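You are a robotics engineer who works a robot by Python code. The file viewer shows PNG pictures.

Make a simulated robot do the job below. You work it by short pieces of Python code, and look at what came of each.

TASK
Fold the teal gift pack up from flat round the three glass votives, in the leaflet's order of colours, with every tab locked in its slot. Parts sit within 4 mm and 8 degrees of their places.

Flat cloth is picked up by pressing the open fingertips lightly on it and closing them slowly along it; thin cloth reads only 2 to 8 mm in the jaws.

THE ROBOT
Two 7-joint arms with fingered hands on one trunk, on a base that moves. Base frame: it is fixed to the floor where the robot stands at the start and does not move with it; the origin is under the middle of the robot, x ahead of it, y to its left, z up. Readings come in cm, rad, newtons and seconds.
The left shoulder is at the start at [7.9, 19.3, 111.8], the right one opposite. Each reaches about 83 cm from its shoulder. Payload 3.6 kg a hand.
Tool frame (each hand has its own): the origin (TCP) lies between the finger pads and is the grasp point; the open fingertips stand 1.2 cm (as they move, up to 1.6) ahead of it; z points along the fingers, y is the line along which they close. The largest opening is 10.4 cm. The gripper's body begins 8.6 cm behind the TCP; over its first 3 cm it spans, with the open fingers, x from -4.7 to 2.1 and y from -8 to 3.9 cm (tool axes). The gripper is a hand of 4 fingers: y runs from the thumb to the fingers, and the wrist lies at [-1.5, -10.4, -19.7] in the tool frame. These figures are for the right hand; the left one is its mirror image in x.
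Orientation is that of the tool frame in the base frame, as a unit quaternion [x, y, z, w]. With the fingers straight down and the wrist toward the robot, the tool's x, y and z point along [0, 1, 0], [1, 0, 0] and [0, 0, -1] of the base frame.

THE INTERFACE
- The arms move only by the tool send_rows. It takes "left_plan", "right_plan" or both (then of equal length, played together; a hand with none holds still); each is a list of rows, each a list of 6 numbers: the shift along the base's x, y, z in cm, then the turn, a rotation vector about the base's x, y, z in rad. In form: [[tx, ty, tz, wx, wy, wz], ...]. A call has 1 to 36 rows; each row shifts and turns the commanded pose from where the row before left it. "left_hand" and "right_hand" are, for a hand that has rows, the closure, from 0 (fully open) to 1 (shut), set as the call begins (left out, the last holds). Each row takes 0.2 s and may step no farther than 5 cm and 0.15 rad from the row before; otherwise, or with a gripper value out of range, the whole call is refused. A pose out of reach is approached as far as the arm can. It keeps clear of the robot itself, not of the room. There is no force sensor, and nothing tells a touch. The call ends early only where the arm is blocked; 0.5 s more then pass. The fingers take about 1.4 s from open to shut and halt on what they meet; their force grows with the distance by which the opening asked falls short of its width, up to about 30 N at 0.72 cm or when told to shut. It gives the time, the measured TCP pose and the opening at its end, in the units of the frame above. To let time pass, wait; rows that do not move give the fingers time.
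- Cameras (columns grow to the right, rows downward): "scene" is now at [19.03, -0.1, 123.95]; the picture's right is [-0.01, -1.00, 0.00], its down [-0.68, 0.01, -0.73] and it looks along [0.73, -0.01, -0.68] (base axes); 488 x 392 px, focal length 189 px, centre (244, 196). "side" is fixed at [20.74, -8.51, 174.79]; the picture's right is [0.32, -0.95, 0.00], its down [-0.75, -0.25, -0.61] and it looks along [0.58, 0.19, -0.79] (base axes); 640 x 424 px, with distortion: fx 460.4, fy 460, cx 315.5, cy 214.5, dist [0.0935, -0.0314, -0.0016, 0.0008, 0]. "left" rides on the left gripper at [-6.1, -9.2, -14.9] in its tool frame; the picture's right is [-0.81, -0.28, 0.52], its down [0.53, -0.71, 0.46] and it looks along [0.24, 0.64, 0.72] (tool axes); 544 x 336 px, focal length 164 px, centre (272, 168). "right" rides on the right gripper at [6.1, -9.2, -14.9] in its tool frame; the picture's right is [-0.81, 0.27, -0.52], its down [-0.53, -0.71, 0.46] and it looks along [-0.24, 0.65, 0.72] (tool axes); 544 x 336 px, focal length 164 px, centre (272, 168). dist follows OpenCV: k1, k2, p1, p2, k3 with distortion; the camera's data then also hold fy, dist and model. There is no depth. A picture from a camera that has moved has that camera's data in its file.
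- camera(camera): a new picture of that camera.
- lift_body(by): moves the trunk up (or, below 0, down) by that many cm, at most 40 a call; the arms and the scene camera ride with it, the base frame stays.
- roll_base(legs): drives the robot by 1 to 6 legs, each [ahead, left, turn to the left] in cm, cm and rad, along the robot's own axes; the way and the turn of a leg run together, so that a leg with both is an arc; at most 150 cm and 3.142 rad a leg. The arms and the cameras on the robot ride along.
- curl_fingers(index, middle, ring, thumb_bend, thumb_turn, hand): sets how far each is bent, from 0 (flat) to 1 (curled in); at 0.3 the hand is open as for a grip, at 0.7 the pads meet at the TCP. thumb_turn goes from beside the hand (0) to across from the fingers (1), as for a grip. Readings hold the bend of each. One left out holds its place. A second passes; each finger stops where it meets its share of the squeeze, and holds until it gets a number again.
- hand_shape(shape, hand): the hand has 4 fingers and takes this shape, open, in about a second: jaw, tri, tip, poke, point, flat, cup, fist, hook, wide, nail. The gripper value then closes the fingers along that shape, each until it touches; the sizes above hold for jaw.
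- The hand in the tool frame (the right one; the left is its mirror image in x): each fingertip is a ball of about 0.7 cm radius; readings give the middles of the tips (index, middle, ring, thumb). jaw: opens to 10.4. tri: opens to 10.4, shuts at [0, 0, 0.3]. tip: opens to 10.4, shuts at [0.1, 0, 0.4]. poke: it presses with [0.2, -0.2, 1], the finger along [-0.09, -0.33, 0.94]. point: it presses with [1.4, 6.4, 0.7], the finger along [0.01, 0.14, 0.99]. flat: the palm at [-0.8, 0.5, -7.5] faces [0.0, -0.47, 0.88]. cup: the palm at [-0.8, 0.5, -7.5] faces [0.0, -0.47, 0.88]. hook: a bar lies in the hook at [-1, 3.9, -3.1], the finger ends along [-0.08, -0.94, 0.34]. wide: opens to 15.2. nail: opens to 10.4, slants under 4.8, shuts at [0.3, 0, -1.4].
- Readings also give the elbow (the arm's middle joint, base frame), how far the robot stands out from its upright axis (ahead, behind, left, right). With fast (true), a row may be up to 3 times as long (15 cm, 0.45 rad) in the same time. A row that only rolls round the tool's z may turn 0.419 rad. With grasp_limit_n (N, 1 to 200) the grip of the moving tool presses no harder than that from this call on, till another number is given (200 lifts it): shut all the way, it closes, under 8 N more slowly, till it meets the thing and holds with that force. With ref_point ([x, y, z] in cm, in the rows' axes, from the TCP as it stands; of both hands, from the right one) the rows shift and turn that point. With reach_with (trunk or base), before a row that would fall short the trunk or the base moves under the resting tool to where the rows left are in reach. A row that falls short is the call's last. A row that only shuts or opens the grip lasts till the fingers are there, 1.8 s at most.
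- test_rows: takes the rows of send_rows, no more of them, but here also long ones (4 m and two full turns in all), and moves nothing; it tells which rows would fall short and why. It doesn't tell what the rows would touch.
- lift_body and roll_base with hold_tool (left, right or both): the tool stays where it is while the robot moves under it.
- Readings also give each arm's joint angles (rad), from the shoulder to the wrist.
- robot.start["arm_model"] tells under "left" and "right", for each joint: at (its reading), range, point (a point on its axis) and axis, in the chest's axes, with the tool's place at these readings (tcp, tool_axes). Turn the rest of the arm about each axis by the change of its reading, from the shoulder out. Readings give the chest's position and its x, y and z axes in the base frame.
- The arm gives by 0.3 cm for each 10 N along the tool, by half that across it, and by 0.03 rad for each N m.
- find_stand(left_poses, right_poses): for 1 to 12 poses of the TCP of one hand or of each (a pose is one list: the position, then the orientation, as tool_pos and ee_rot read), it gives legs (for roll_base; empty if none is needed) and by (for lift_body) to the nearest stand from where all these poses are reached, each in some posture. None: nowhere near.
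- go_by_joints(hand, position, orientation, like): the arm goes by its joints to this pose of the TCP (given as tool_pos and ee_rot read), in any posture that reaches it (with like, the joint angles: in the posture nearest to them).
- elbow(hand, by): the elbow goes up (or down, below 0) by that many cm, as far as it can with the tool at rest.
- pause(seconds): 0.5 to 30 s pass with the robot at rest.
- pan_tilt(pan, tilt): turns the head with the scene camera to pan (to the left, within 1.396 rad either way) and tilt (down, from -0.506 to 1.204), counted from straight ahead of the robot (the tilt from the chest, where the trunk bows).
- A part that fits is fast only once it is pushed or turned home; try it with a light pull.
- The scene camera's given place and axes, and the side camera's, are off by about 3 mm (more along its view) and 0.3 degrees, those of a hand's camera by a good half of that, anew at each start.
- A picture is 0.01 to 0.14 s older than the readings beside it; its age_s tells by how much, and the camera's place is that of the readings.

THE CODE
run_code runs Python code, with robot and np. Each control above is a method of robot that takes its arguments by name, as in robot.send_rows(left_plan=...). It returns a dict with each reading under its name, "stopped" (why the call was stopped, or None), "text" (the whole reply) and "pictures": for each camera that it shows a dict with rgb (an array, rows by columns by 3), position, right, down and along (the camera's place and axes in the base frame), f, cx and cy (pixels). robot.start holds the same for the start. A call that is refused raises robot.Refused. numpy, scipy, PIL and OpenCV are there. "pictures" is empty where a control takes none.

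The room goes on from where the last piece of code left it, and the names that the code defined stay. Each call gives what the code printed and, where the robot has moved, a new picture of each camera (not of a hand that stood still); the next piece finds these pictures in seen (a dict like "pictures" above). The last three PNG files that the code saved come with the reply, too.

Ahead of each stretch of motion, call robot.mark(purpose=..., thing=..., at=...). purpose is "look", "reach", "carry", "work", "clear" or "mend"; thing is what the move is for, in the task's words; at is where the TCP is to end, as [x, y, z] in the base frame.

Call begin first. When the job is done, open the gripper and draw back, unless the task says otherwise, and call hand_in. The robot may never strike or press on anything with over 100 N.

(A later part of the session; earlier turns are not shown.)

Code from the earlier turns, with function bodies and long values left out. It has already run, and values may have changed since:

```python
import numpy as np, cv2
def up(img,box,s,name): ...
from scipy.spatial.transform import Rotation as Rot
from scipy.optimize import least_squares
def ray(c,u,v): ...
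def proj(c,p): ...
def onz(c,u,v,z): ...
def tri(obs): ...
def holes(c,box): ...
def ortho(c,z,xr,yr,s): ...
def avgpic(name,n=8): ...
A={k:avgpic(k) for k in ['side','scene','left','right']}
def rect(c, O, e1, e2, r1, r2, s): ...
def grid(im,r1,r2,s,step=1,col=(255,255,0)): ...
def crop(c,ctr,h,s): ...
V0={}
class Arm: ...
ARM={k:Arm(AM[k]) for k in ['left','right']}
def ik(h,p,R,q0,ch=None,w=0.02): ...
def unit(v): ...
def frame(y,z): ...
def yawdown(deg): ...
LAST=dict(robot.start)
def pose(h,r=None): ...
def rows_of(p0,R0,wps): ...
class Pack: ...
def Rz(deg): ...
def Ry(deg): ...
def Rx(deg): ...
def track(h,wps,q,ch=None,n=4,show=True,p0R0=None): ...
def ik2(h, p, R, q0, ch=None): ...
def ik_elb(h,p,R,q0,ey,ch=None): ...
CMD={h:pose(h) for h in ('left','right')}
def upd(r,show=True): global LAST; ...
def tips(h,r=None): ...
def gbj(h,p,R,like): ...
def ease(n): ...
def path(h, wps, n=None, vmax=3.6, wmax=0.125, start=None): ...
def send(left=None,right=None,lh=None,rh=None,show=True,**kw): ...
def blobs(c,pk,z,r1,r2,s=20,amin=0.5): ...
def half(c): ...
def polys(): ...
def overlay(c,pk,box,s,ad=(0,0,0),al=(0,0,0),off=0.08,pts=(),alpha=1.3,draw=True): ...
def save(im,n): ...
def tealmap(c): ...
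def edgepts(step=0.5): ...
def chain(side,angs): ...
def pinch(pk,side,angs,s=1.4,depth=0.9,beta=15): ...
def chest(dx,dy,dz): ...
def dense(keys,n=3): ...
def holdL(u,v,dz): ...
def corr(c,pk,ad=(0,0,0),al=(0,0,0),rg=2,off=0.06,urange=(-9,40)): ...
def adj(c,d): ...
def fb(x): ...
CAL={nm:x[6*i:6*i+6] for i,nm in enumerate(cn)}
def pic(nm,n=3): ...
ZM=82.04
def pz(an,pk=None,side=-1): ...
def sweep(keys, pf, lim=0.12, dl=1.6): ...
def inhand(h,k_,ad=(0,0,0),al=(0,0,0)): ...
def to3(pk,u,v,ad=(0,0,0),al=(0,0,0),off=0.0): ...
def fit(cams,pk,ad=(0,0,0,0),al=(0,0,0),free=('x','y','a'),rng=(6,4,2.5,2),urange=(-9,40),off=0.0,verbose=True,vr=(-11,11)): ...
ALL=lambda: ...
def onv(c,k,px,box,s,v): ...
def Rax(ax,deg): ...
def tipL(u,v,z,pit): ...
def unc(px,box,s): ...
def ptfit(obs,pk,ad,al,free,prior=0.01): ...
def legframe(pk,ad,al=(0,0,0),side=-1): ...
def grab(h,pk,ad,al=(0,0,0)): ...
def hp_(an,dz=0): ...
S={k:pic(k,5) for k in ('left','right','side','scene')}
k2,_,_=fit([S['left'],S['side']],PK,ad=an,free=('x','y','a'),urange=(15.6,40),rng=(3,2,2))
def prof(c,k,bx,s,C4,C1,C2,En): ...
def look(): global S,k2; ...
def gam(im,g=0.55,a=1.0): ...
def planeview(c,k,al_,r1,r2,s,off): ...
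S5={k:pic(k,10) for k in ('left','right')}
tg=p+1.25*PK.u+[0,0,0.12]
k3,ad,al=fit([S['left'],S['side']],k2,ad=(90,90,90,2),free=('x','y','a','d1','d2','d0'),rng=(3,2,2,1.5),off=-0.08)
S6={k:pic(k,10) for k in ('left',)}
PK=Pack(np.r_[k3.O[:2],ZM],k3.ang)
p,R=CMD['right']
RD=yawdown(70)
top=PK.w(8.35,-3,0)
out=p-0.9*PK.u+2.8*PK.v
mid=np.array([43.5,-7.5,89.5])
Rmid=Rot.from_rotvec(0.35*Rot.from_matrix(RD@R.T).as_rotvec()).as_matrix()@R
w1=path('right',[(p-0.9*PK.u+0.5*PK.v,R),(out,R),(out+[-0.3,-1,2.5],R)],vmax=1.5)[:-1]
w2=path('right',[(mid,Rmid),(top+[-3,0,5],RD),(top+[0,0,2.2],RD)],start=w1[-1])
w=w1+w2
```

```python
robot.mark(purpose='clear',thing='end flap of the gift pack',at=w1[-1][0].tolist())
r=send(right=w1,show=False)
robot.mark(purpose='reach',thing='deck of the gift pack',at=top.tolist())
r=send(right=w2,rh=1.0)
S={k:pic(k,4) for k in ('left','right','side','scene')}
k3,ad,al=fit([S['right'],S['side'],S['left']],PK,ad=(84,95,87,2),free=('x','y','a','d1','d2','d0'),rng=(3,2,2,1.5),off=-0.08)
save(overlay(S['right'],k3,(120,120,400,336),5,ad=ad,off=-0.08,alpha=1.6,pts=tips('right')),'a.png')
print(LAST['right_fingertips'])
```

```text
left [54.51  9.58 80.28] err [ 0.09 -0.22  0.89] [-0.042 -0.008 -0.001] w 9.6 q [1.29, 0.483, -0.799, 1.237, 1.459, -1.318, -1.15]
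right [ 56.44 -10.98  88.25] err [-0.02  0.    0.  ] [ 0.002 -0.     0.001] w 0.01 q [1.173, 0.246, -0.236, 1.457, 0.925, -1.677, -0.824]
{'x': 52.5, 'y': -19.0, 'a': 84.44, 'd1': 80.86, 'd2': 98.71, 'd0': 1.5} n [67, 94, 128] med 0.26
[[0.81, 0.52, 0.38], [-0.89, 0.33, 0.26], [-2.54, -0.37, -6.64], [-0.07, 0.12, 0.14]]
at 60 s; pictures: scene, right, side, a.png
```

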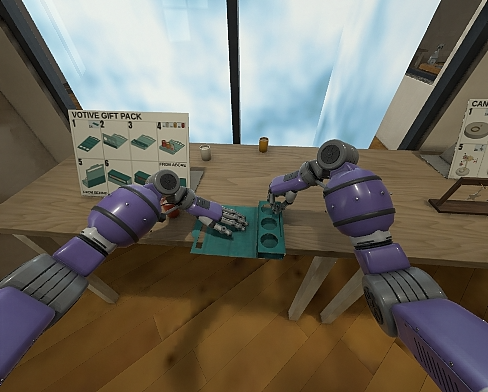

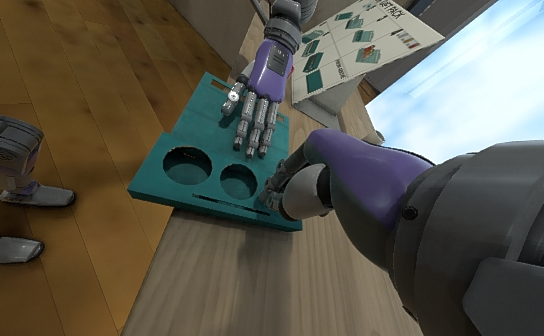

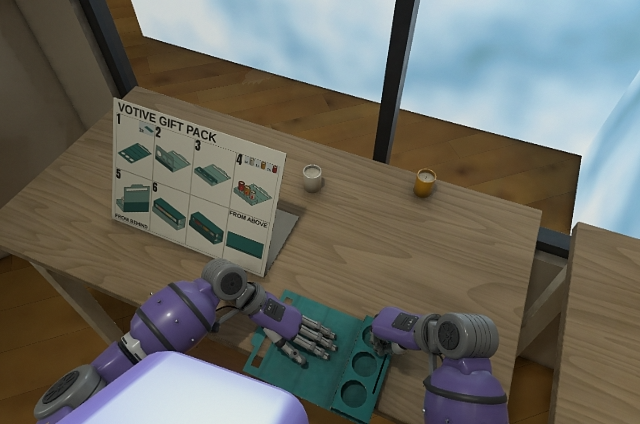

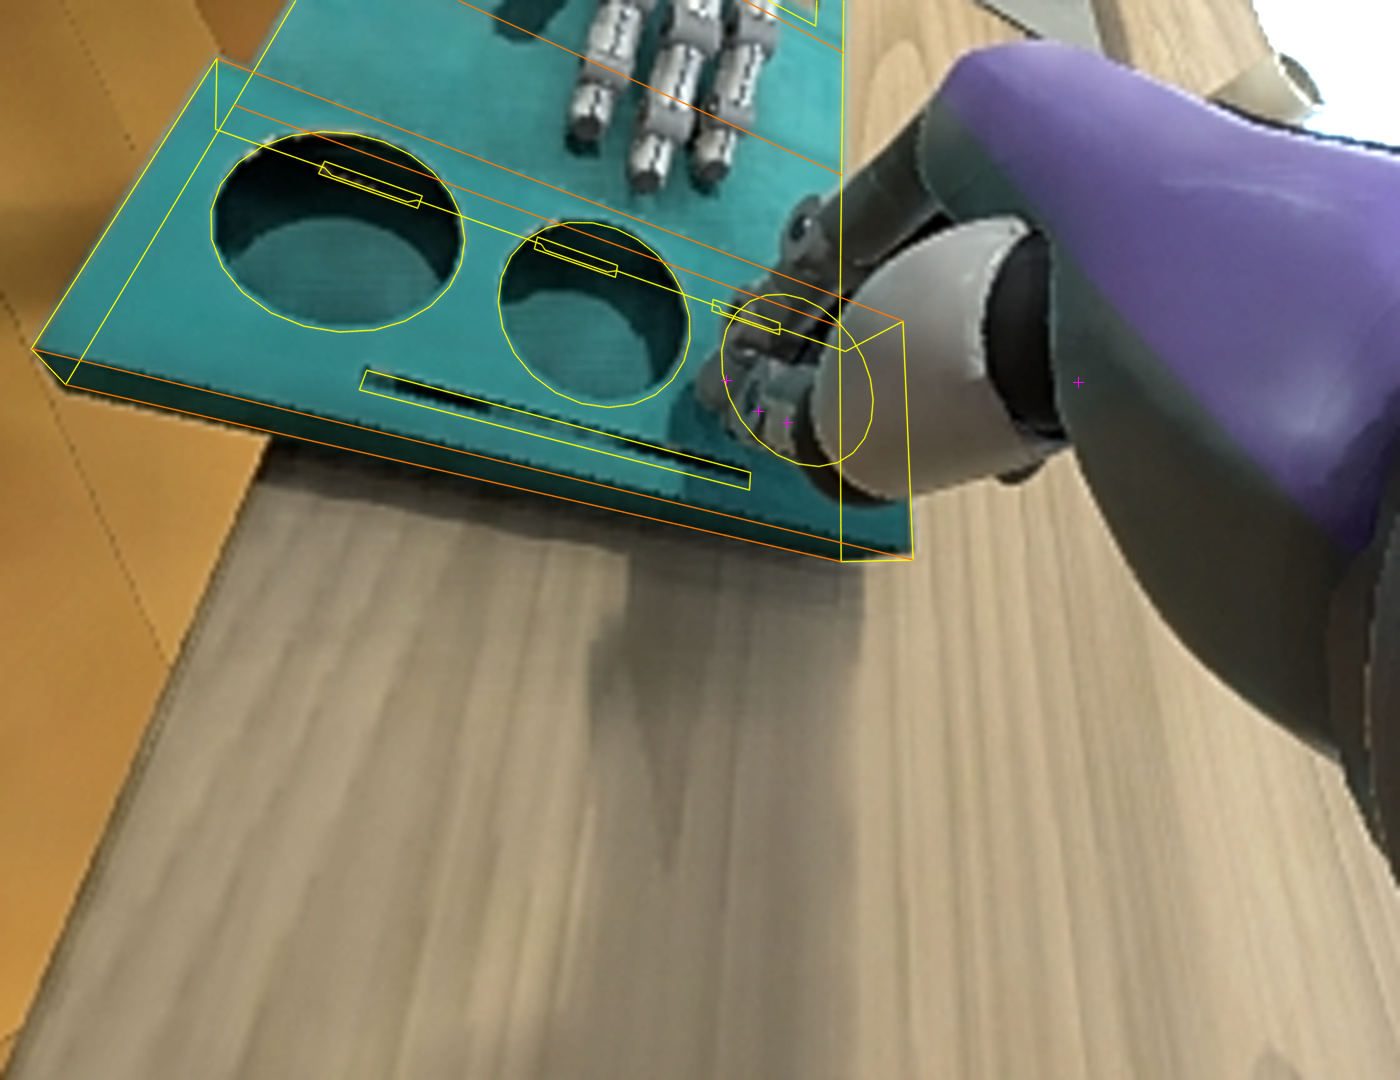

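```python
def deckpos(cams,k,names):
    for nm in names:
        k_,_,_=fit([cams[nm]],k,ad=(90,90,90,0),free=('x','y','a'),urange=(15.6,40),rng=(3,2,2),verbose=False,off=0.06) if nm!='x' else (k,0,0)
        kd,_,_=fit([cams[nm]],Pack(k_.O-0.2*k_.u,k_.ang),ad=(90,90,90,0),free=('x','y'),urange=(-3,4.1),rng=(4,3,2,2),verbose=False,off=-0.08)
        print(nm,'rear',k_.O.round(2),round(k_.ang,2),'deck offset',k_.loc(kd.O).round(2))
def holepos(c,k,z=85.37):
    im=rect(half(c),np.r_[k.O[:2],z],k.u,k.v,(5,17),(-11,11),50);return grid(gam(im,0.7,1.2),(5,17),(-11,11),50)
PK=Pack(np.r_[k3.O[:2],ZM],k3.ang)
before=[holepos(S[n],PK) for n in ('side','right')]
p,R=CMD['right'];top=np.r_[p[:2],86.05]
robot.mark(purpose='work',thing='deck of the gift pack',at=(top+0.7*PK.u).tolist())
w=[(top+[0,0,z],R) for z in (1.3,0.6,0.2,0)]+[(top+d_*PK.u,R) for d_ in (0.1,0.35,0.6,0.75)]
r=send(right=w)
S={k:pic(k,4) for k in ('left','right','side','scene')}
k3,ad,al=fit([S['right'],S['side'],S['left']],PK,ad=(88,92,88,0),free=('x','y','a','d1','d2'),rng=(3,2,2,1.5),off=-0.08)
save(np.vstack([np.hstack([b_,holepos(S[n],PK)]) for b_,n in zip(before,('side','right'))])[:,:],'a.png')
```

```text
left [54.49  9.61 80.29] err [ 0.07 -0.19  0.9 ] [-0.042 -0.008 -0.001] w 9.6 q [1.29, 0.483, -0.799, 1.237, 1.459, -1.316, -1.152]
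right [ 56.59 -10.33  86.51] err [ 0.05 -0.09  0.46] [ 0.001 -0.004 -0.001] w 0.01 q [1.147, 0.236, -0.25, 1.438, 0.908, -1.63, -0.845]
{'x': 52.52, 'y': -18.98, 'a': 84.5, 'd1': 82.04, 'd2': 97.78} n [84, 97, 133] med 0.27
at 62 s; pictures: scene, right, side
```

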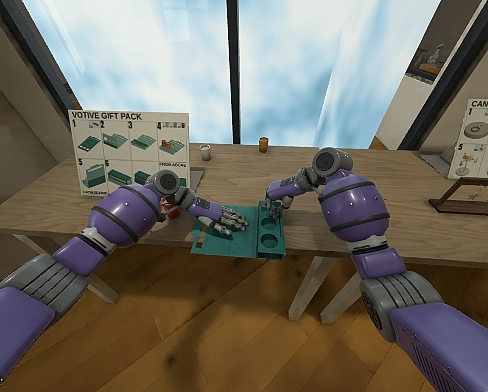

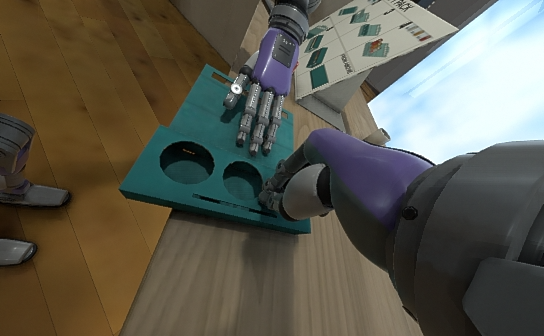

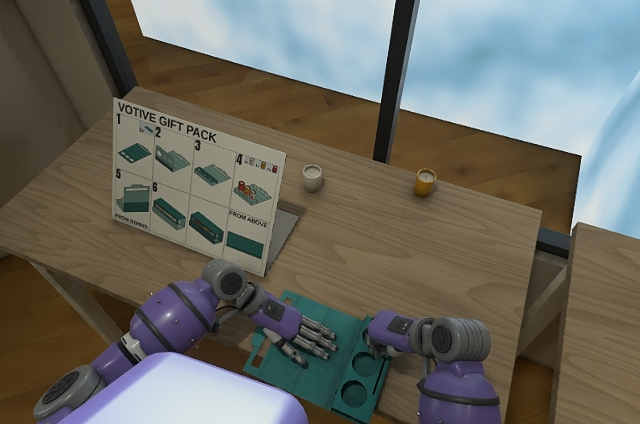

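```python
save(np.vstack([np.hstack([b_,holepos(S[n],PK)]) for b_,n in zip(before,('side','right'))]),'d.png')
print(LAST['right_fingertips'],[PK.loc(t).round(2) for t in tips('right')])
save(overlay(S['right'],k3,(110,110,330,250),7,ad=ad,off=-0.08,alpha=2.2,pts=tips('right'),draw=0),'e.png')
```

```text
[[0.85, 0.25, 0.29], [-0.94, 0.26, 0.17], [-2.54, -0.37, -6.64], [-0.07, 0.12, 0.14]] [array([ 9.48, -2.48,  4.18]), array([ 9.04, -4.21,  4.3 ]), array([ 8.02, -5.58, 11.12]), array([ 9.12, -3.33,  4.33])]
at 62 s; pictures: e.png
```

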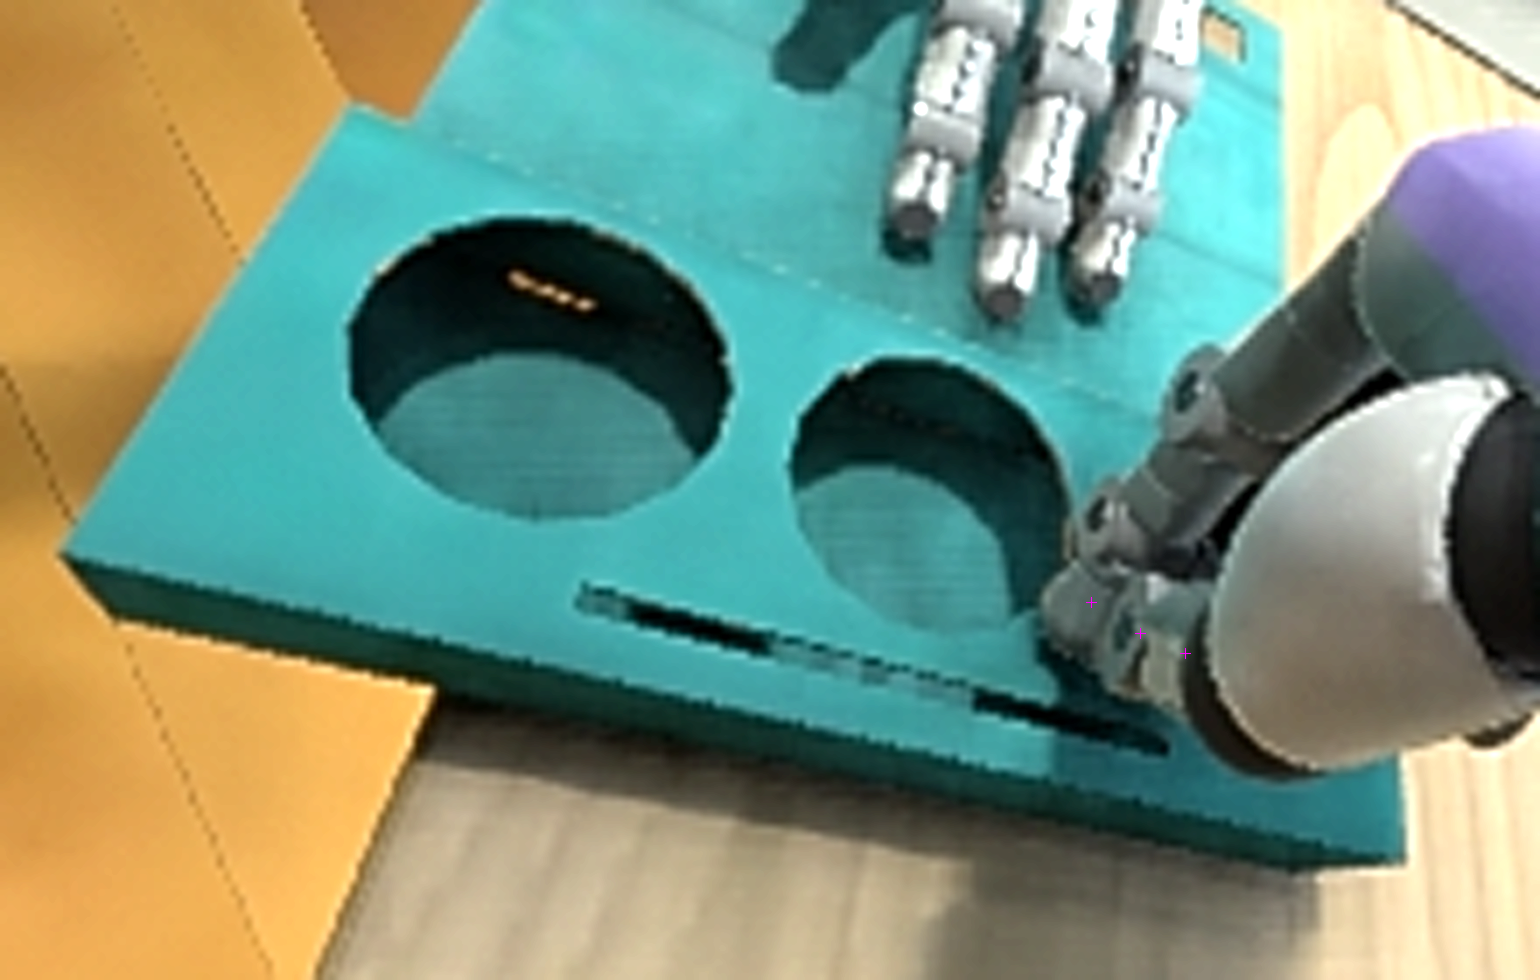

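```python
im=np.vstack([np.hstack([b_,holepos(S[n],PK)]) for b_,n in zip(before,('side','right'))])
save(cv2.resize(im,None,fx=0.75,fy=0.75,interpolation=cv2.INTER_AREA),'a.png')
```

```text
at 62 s; pictures: a.png
```

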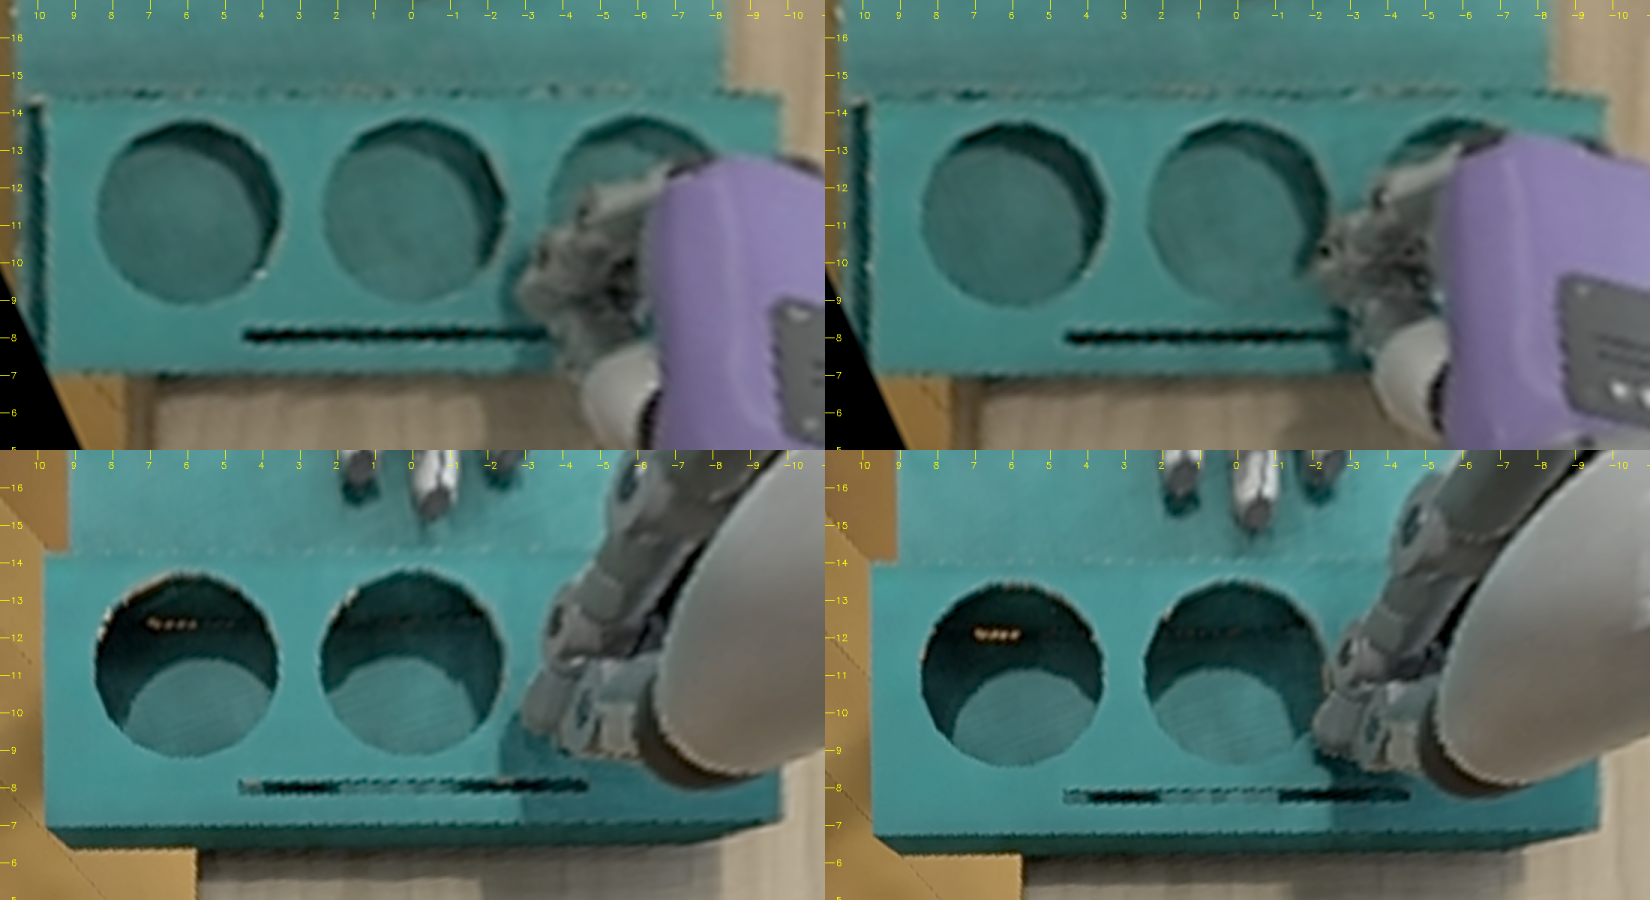

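```python
AC={k:adj(A[k],CAL[k]) for k in A}
for n,ob in dict(red=[(230.7,278.7),(161.2,188.7),(72.5,73.5)],white=[(311.7,171.1),(202,135.3),(191,53.5)],amber=[(426.5,175.2),(264.7,127.5),(259.2,93.1)]).items():
    p,e=tri([(half(AC[k]),*o) for k,o in zip(['side','scene','right'],ob)]);V0[n]=p;print(n,p.round(2),e)
print('leaflet top right',tri([(half(AC['side']),286,153.3),(half(AC['scene']),182.5,92.8),(half(AC['left']),275,79)]))
print('leaflet top left',tri([(half(AC['side']),113.5,97.3),(half(AC['scene']),52,90.5)]))
print('bottom right',onz(half(AC['side']),263.7,276.7,82))
print('legs',onz(half(AC['scene']),296,319,0),onz(half(AC['scene']),108,300,0),onz(half(AC['scene']),330,322,0))
CH=(np.array(LAST['chest position']),np.array(LAST['chest axes']).T);print(CH[0],LAST['robot x, y, heading'])
def q4(R): return [float(x) for x in Rot.from_matrix(R).as_quat()]
hole=lambda k,v,z:np.r_[k.w(11.35,v)[:2],z]
poses=[(np.r_[V0['white'][:2],86.9],yawdown(25)),(np.r_[V0['white'][:2],94],yawdown(25)),(hole(PK,-6,87),yawdown(80)),(hole(PK,-6,92),yawdown(80)),(np.r_[V0['amber'][:2],86.9],yawdown(-5))]
print(robot.find_stand(right_poses=[[float(x) for x in p]+q4(R) for p,R in poses])['text'])
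```

```text
red [61.26 23.91 88.08] [array([-0.1, -0. ]), array([-0. , -0.1]), array([0. , 0.2])]
white [96.29 17.33 88.04] [array([0.3, 0.1]), array([-0.2, -0. ]), array([-0.,  0.])]
amber [104.2  -10.51  87.86] [array([-0., -0.]), array([0.1, 0.2]), array([-0.1, -0.2])]
leaflet top right (array([ 81.835,  17.988, 108.087]), [array([-0.1, -0.1]), array([-0.2,  0.6]), array([ 0., -1.])])
leaflet top left (array([ 85.66 ,  59.784, 108.087]), [array([ 0.3, -0. ]), array([-0.3,  0. ])])
bottom right [66.933 19.203 82.   ]
legs [ 49.74  -29.742   0.   ] [60.898 81.981  0.   ] [ 48.082 -48.5     0.   ]
[  4.89   0.02 118.75] [-0.2, -0.01, 0.003]
legs: [[37.5, 22.5, 0.0]]
by: -20.0
at 62 s; pictures: scene, side
```

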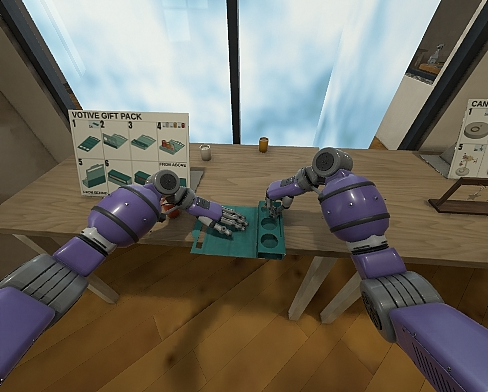

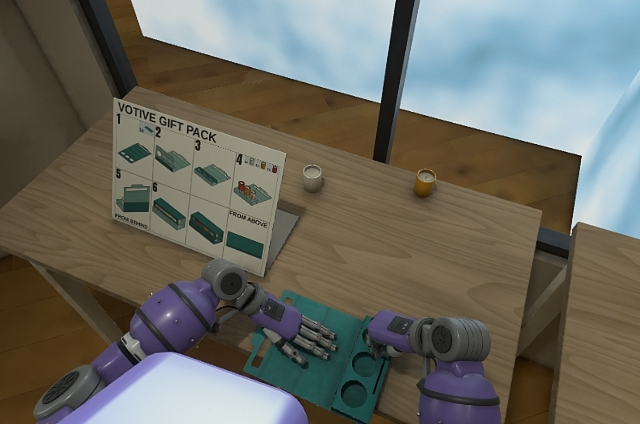

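```python
def ikc(h,p,R,q0,ch):
    c,Rc=ch; A_=ARM[h];pc=Rc.T@(p-c);Rt=Rc.T@R;lo=A_.rng[:,0]+0.08;hi=A_.rng[:,1]-0.08;lo[3]=0.55
    def f(q):
        pp_,RR_,pts=A_.fk(q)
        return np.r_[(pp_-pc),20*Rot.from_matrix(RR_@Rt.T).as_rotvec(),0.01*(q-q0),0.3*max(0,24-abs(pts[3][1]))]
    r=least_squares(f,np.clip(q0,lo+1e-3,hi-1e-3),bounds=(lo,hi),max_nfev=40)
    return r.x,np.linalg.norm(r.fun[:6])
def stand(dx,dy,hd,dz=0):
    c=CH[0]+[-0.18*dz,0,dz];Rc=Ry(-0.7*dz)@CH[1]
    return (np.array([dx,dy,0])+Rz(hd)@c,Rz(hd)@Rc)
q0=np.array([1.5,0.5,-0.9,1.4,1.0,-1.4,0.3])
import time;t0=time.time()
for cfg in ((33,10,0),(33,18,0),(35,18,0),(32,14,8),(30,22,-10),(34,24,0),(31,14,15)):
    ch=stand(*cfg);o=[]
    sh=ch[0]+ch[1]@ARM['right'].pt[1]
    for nm,p,ys in (('W',np.r_[V0['white'][:2],86.9],None),('A',np.r_[V0['amber'][:2],86.9],None),('Pw',hole(PK,-6,92),(30,60,85,110)),('Pa',hole(PK,0,92),(60,85,110))):
        ys=ys or (round(np.degrees(np.arctan2(*(p-sh)[1::-1]))),)
        o.append((nm,[(y_,round(float(ikc('right',p,yawdown(y_),q0,ch)[1]),1)) for y_ in ys]))
    print(cfg,sh.round(0),o)
print(time.time()-t0)
```

```text
(33, 10, 0) [ 40.  -9. 118.] [('W', [(25, 0.3)]), ('A', [(-1, 0.0)]), ('Pw', [(30, 8.4), (60, 4.8), (85, 2.0), (110, 0.0)]), ('Pa', [(60, 8.1), (85, 5.5), (110, 3.4)])]
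(33, 18, 0) [ 40.  -1. 118.] [('W', [(18, 0.0)]), ('A', [(-8, 0.0)]), ('Pw', [(30, 5.1), (60, 1.6), (85, 0.0), (110, 0.0)]), ('Pa', [(60, 4.2), (85, 2.2), (110, 0.7)])]
(35, 18, 0) [ 42.  -1. 118.] [('W', [(19, 0.0)]), ('A', [(-8, 0.0)]), ('Pw', [(30, 5.8), (60, 2.4), (85, 0.1), (110, 0.0)]), ('Pa', [(60, 4.9), (85, 3.0), (110, 1.7)])]
(32, 14, 8) [ 41.  -4. 118.] [('W', [(21, 0.0)]), ('A', [(-6, 0.0)]), ('Pw', [(30, 7.1), (60, 3.6), (85, 1.1), (110, 0.0)]), ('Pa', [(60, 6.3), (85, 4.2), (110, 2.7)])]
(30, 22, -10) [ 33.   2. 118.] [('W', [(14, 0.6)]), ('A', [(-10, 2.5)]), ('Pw', [(30, 0.7), (60, 0.0), (85, 0.0), (110, 0.0)]), ('Pa', [(60, 0.2), (85, 0.0), (110, 0.0)])]
(34, 24, 0) [ 41.   5. 118.] [('W', [(13, 0.0)]), ('A', [(-14, 0.0)]), ('Pw', [(30, 2.2), (60, 0.0), (85, 0.0), (110, 0.0)]), ('Pa', [(60, 1.1), (85, 0.0), (110, 0.0)])]
(31, 14, 15) [ 42.  -3. 118.] [('W', [(21, 0.0)]), ('A', [(-7, 0.0)]), ('Pw', [(30, 6.9), (60, 3.6), (85, 1.2), (110, 0.0)]), ('Pa', [(60, 6.0), (85, 4.1), (110, 2.7)])]
5.822378635406494
at 62 s; pictures: none, as the robot has not moved
```

```python
pl,Rl=CMD['left'];p,R=CMD['right']
wl=path('left',[(pl+[0,0.3,4],Rl),(np.array([46,17,93.]),yawdown(-85)),(np.array([33,30,98.]),yawdown(-80))])
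wr=path('right',[(p+[0,0,3.5],R),(np.array([54,-15,96.]),yawdown(65))],n=len(wl))
print(len(wl),robot.test_rows(left_plan=rows_of(*CMD['left'],wl),right_plan=rows_of(*CMD['right'],wr))['text'])
robot.mark(purpose='clear',thing='teal gift pack',at=wr[-1][0].tolist())
r=send(left=wl[:3],right=wr[:3],show=False)
r=send(left=wl[3:],right=wr[3:],rh=0.25)
S={k:pic(k,4) for k in ('left','right','side','scene')}
k3,ad,al=fit([S['right'],S['side'],S['left']],PK,ad=(86,94,87,0),free=('x','y','a','d1','d2','l1'),rng=(3,2,2,1.5),off=-0.04)
save(overlay(S['side'],k3,(230,280,430,424),6,ad=ad,al=al,off=-0.04,alpha=1.6),'a.png')
```

```text
14 every row is in reach
left fingertips at the last pose, as now bent (base frame): [[33.5, 20.3, 100.6], [36.0, 19.7, 100.1], [38.0, 21.0, 100.6], [30.1, 23.7, 102.9]]
right fingertips at the last pose, as now bent (base frame): [[53.4, -14.4, 95.8], [54.9, -15.2, 95.9], [56.1, -16.4, 102.7], [54.1, -14.8, 96.0]]
left [33.1  29.92 98.35] err [ 0.1  -0.08  0.35] [-0.002 -0.    -0.002] w 9.6 q [0.866, 1.861, -0.562, 2.159, 2.347, -0.988, -1.243]
right [ 54.   -14.94  96.05] err [0.   0.06 0.05] [ 0.004 -0.001  0.003] w 7.87 q [1.234, 0.442, -0.262, 1.677, 1.115, -1.756, -0.565]
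{'x': 52.13, 'y': -18.65, 'a': 83.83, 'd1': 84.98, 'd2': 93.25, 'l1': -2.35} n [89, 70, 40] med 0.19
at 66 s; pictures: scene, right, left, side, a.png
```

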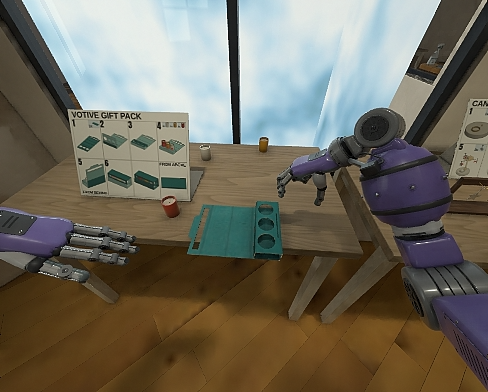

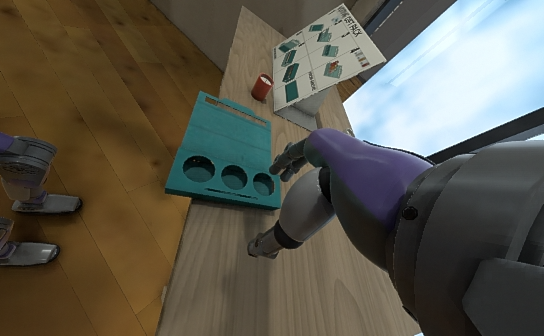

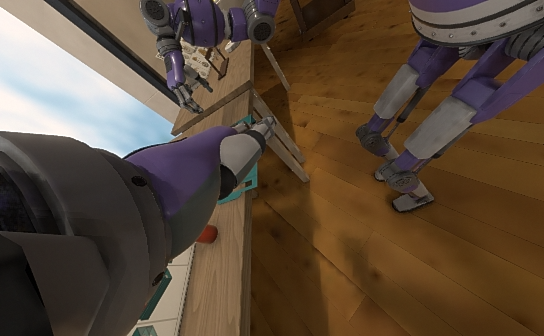

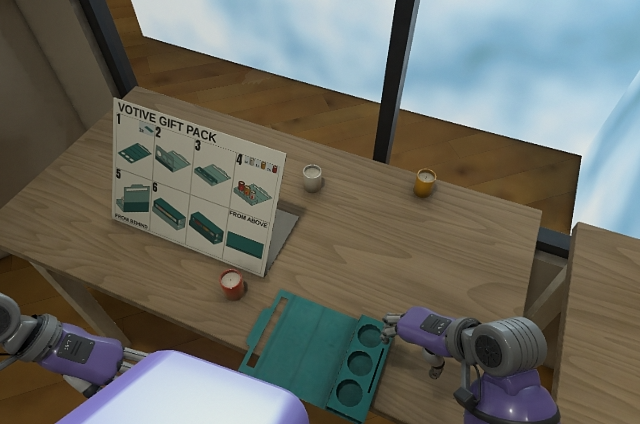

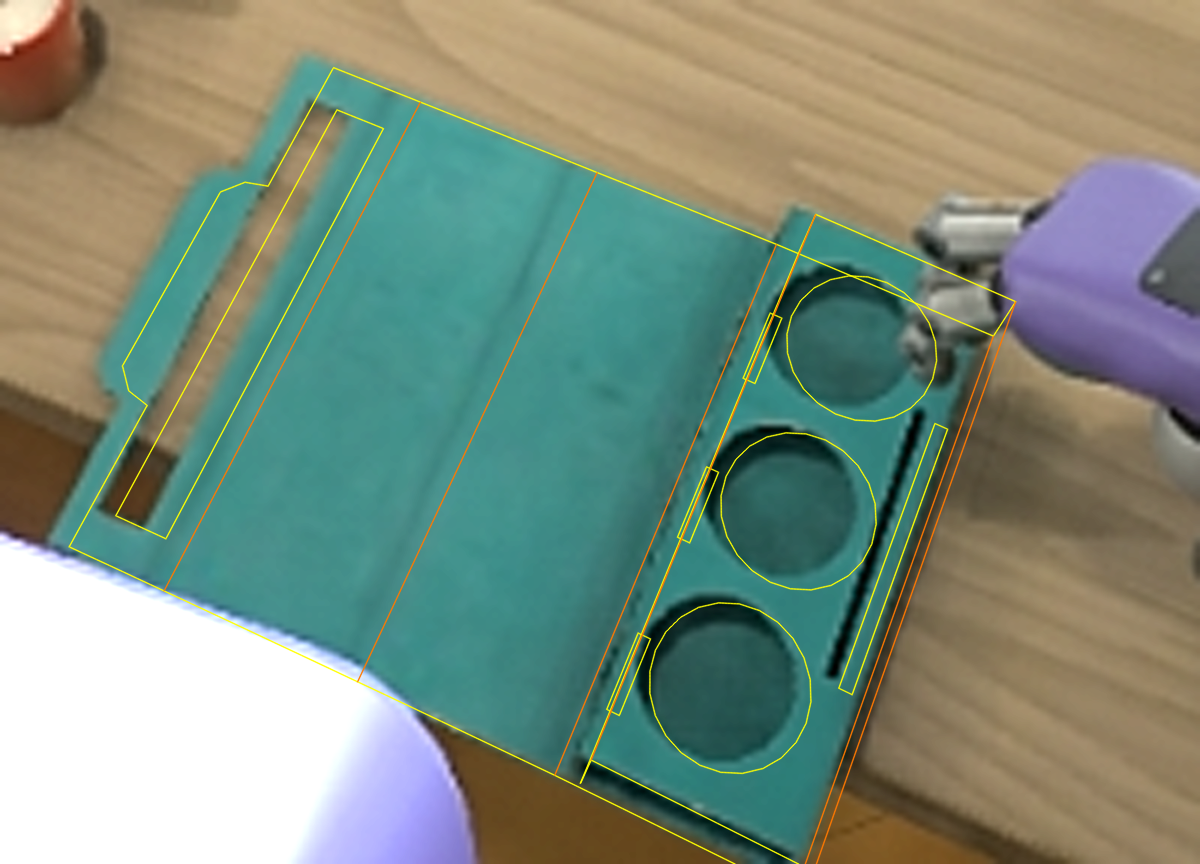

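```python
k3,ad,al=fit([S['right'],S['side'],S['scene']],Pack(PK.O+0.9*PK.u,PK.ang),ad=(86,94,87,0),free=('x','y','a','d1','d2','l1'),rng=(4,3,2,2,1.5),off=-0.04)
PK=k3;AD=ad
save(overlay(S['right'],k3,(150,70,320,230),7,ad=ad,al=al,off=-0.04,alpha=1.6),'a.png')
side0=S['side']
robot.mark(purpose='reach',thing='white votive',at=[87,6,96])
r=upd(robot.roll_base(legs=[[33,21,0]]),False);print(r['text'])
for h in CMD: CMD[h]=pose(h)
```

```text
{'x': 52.46, 'y': -18.01, 'a': 85.25, 'd1': 84.01, 'd2': 93.72, 'l1': 1.24} n [186, 153, 199] med 0.18
t: 68.4
left_tool_pos: [65.62, 50.9, 98.25]
left_ee_rot: [0.996, 0.086, 0.001, 0.0]
left_gripper_width: 9.6
left_shape: flat
left_bend: [0.01, 0.0, 0.0, 0.71, 0.0]
left_fingertips: [[-1.23, 9.56, -2.35], [1.1, 10.55, -1.89], [3.34, 9.73, -2.41], [-4.01, 5.58, -4.71]]
left_joint angles: [0.864, 1.859, -0.559, 2.157, 2.344, -0.991, -1.239]
left_elbow: [39.1, 70.8, 125.38]
right_tool_pos: [86.76, 6.24, 96.07]
right_ee_rot: [0.213, 0.977, 0.001, 0.001]
right_gripper_width: 7.87
right_shape: tri
right_bend: [0.4, 0.4, 0.95, 0.39, 0.99]
right_fingertips: [[0.84, 4.65, 0.37], [-0.89, 4.62, 0.39], [-2.5, -0.72, -5.49], [0.0, -4.71, 0.3]]
right_joint angles: [1.234, 0.44, -0.262, 1.676, 1.115, -1.756, -0.567]
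right_elbow: [61.61, -10.63, 98.69]
trunk travel left (down, up): [-41.0, 12.6]
robot x, y, heading: [32.67, 20.55, 0.009]
stands out: [59.3, 26.0, 56.6, 38.9]
chest position: [37.71, 20.93, 118.6]
chest axes: [[0.8881, 0.003, -0.4596], [-0.003, 1.0, 0.0008], [0.4596, 0.0006, 0.8881]]
head pan, tilt: [-0.012, 0.752]
at 68 s; pictures: scene, right, left, side, a.png
```

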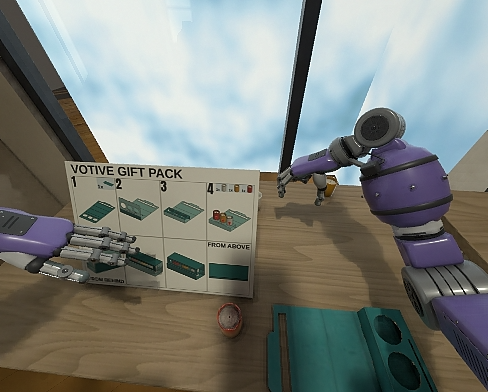

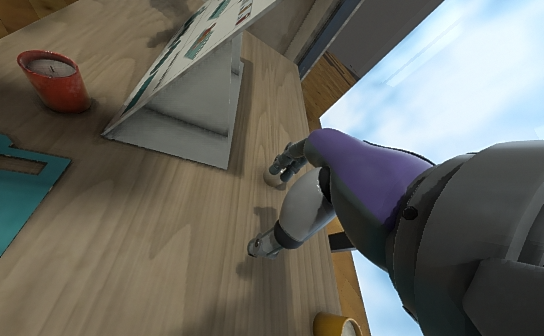

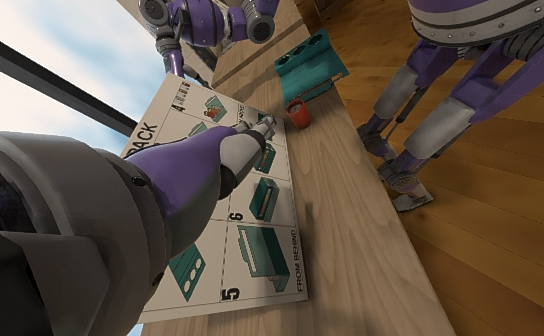

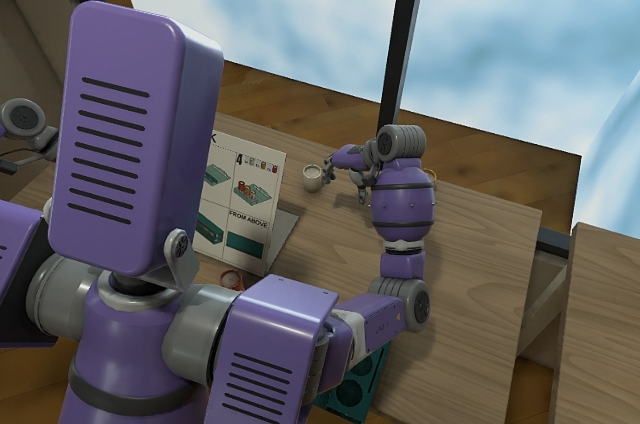

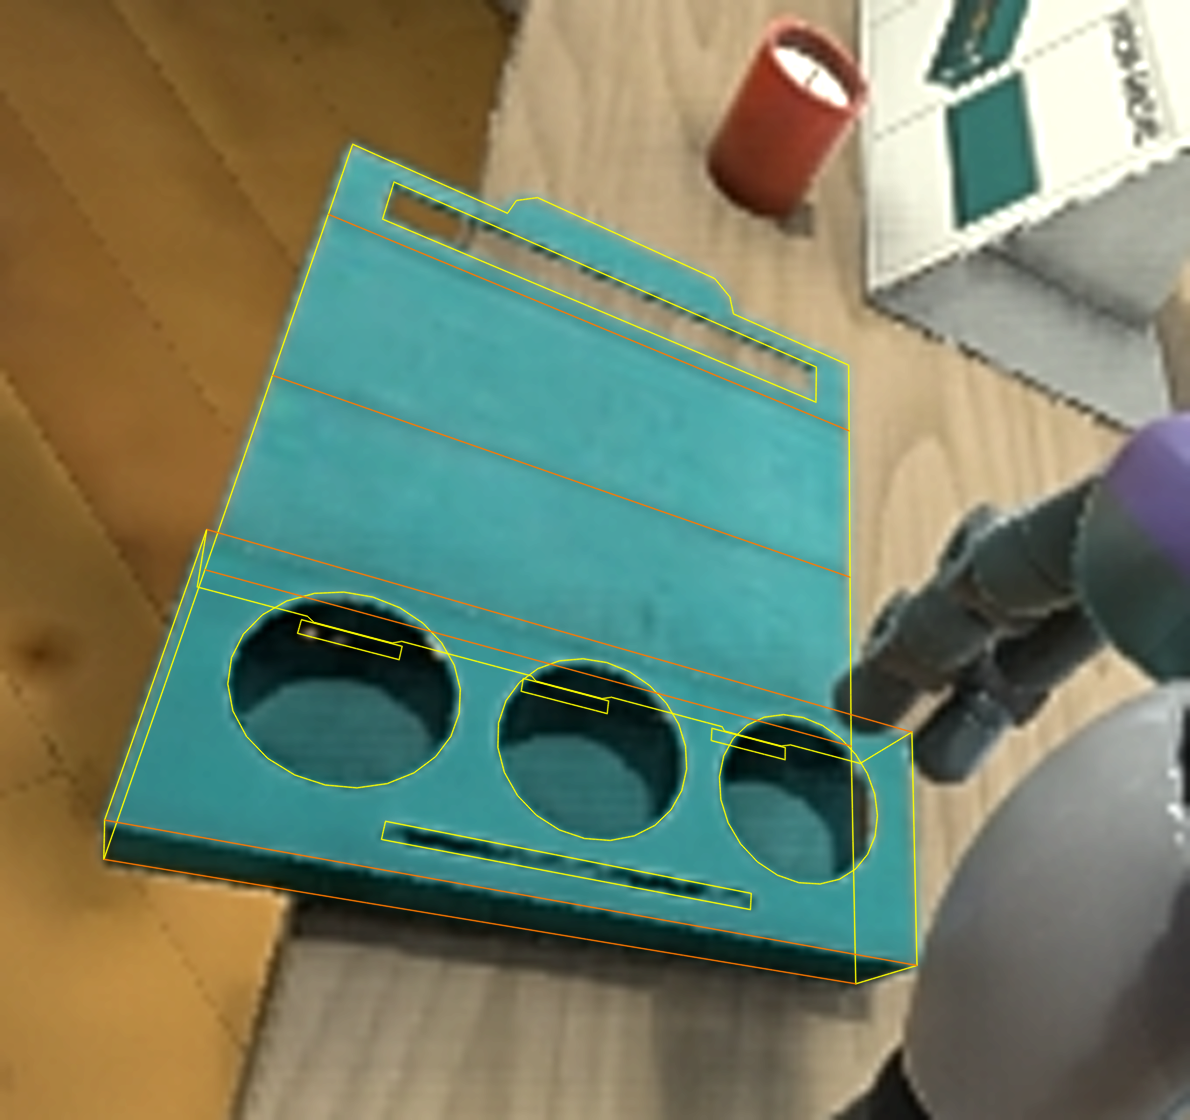

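```python
S={k:pic(k,4) for k in ('left','right','side','scene')}
for n in ('left','scene'): fit([S[n]],PK,ad=AD,free=('x','y','a'),rng=(4,3,2,1.5),off=-0.04)
def drawcyl(im,c,box,s,ctr,r_top=2.3,r_bot=2.3,h=6.0,col=(0,255,0)):
    t=np.linspace(0,2*np.pi,40)
    for r_,z in ((r_top,ctr[2]),(r_bot,ctr[2]-h)):
        P_=np.stack([ctr[0]+r_*np.cos(t),ctr[1]+r_*np.sin(t),0*t+z],1);q=(proj(half(c),P_)+0.5-box[:2])*s-0.5
        cv2.polylines(im,[np.round(q*16).astype(np.int32)],False,col,1,cv2.LINE_AA,4)
    return im
def cylview(c,ctr,hw=45,s=8,**kw):
    q=proj(half(c),np.array(ctr)-[0,0,3]);x0=int(np.clip(q[0]-hw,0,c['rgb'].shape[1]-2*hw));y0=int(np.clip(q[1]-hw,0,c['rgb'].shape[0]-2*hw));box=np.array([x0,y0,x0+2*hw,y0+2*hw])
    im=gam(cv2.resize(c['rgb'][y0:y0+2*hw,x0:x0+2*hw],None,fx=s,fy=s,interpolation=cv2.INTER_CUBIC),0.75,1.1)
    return drawcyl(im,c,box,s,ctr,**kw)
for n in V0: V0[n][2]=88.0
save(np.vstack([np.hstack([cylview(S['right'],V0['red']),cylview(S['right'],V0['white'])]),np.hstack([cylview(S['scene'],V0['red']),cylview(S['right'],V0['amber'])])]),'a.png')
up(gam(S['scene']['rgb'],0.8,1.1),(130,175,265,300),9,'b.png')
```

```text
{'x': 52.7, 'y': -18.36, 'a': 85.25} n [206] med 0.12
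{'x': 52.56, 'y': -18.06, 'a': 85.0} n [130] med 0.19
at 68 s; pictures: a.png, b.png
```

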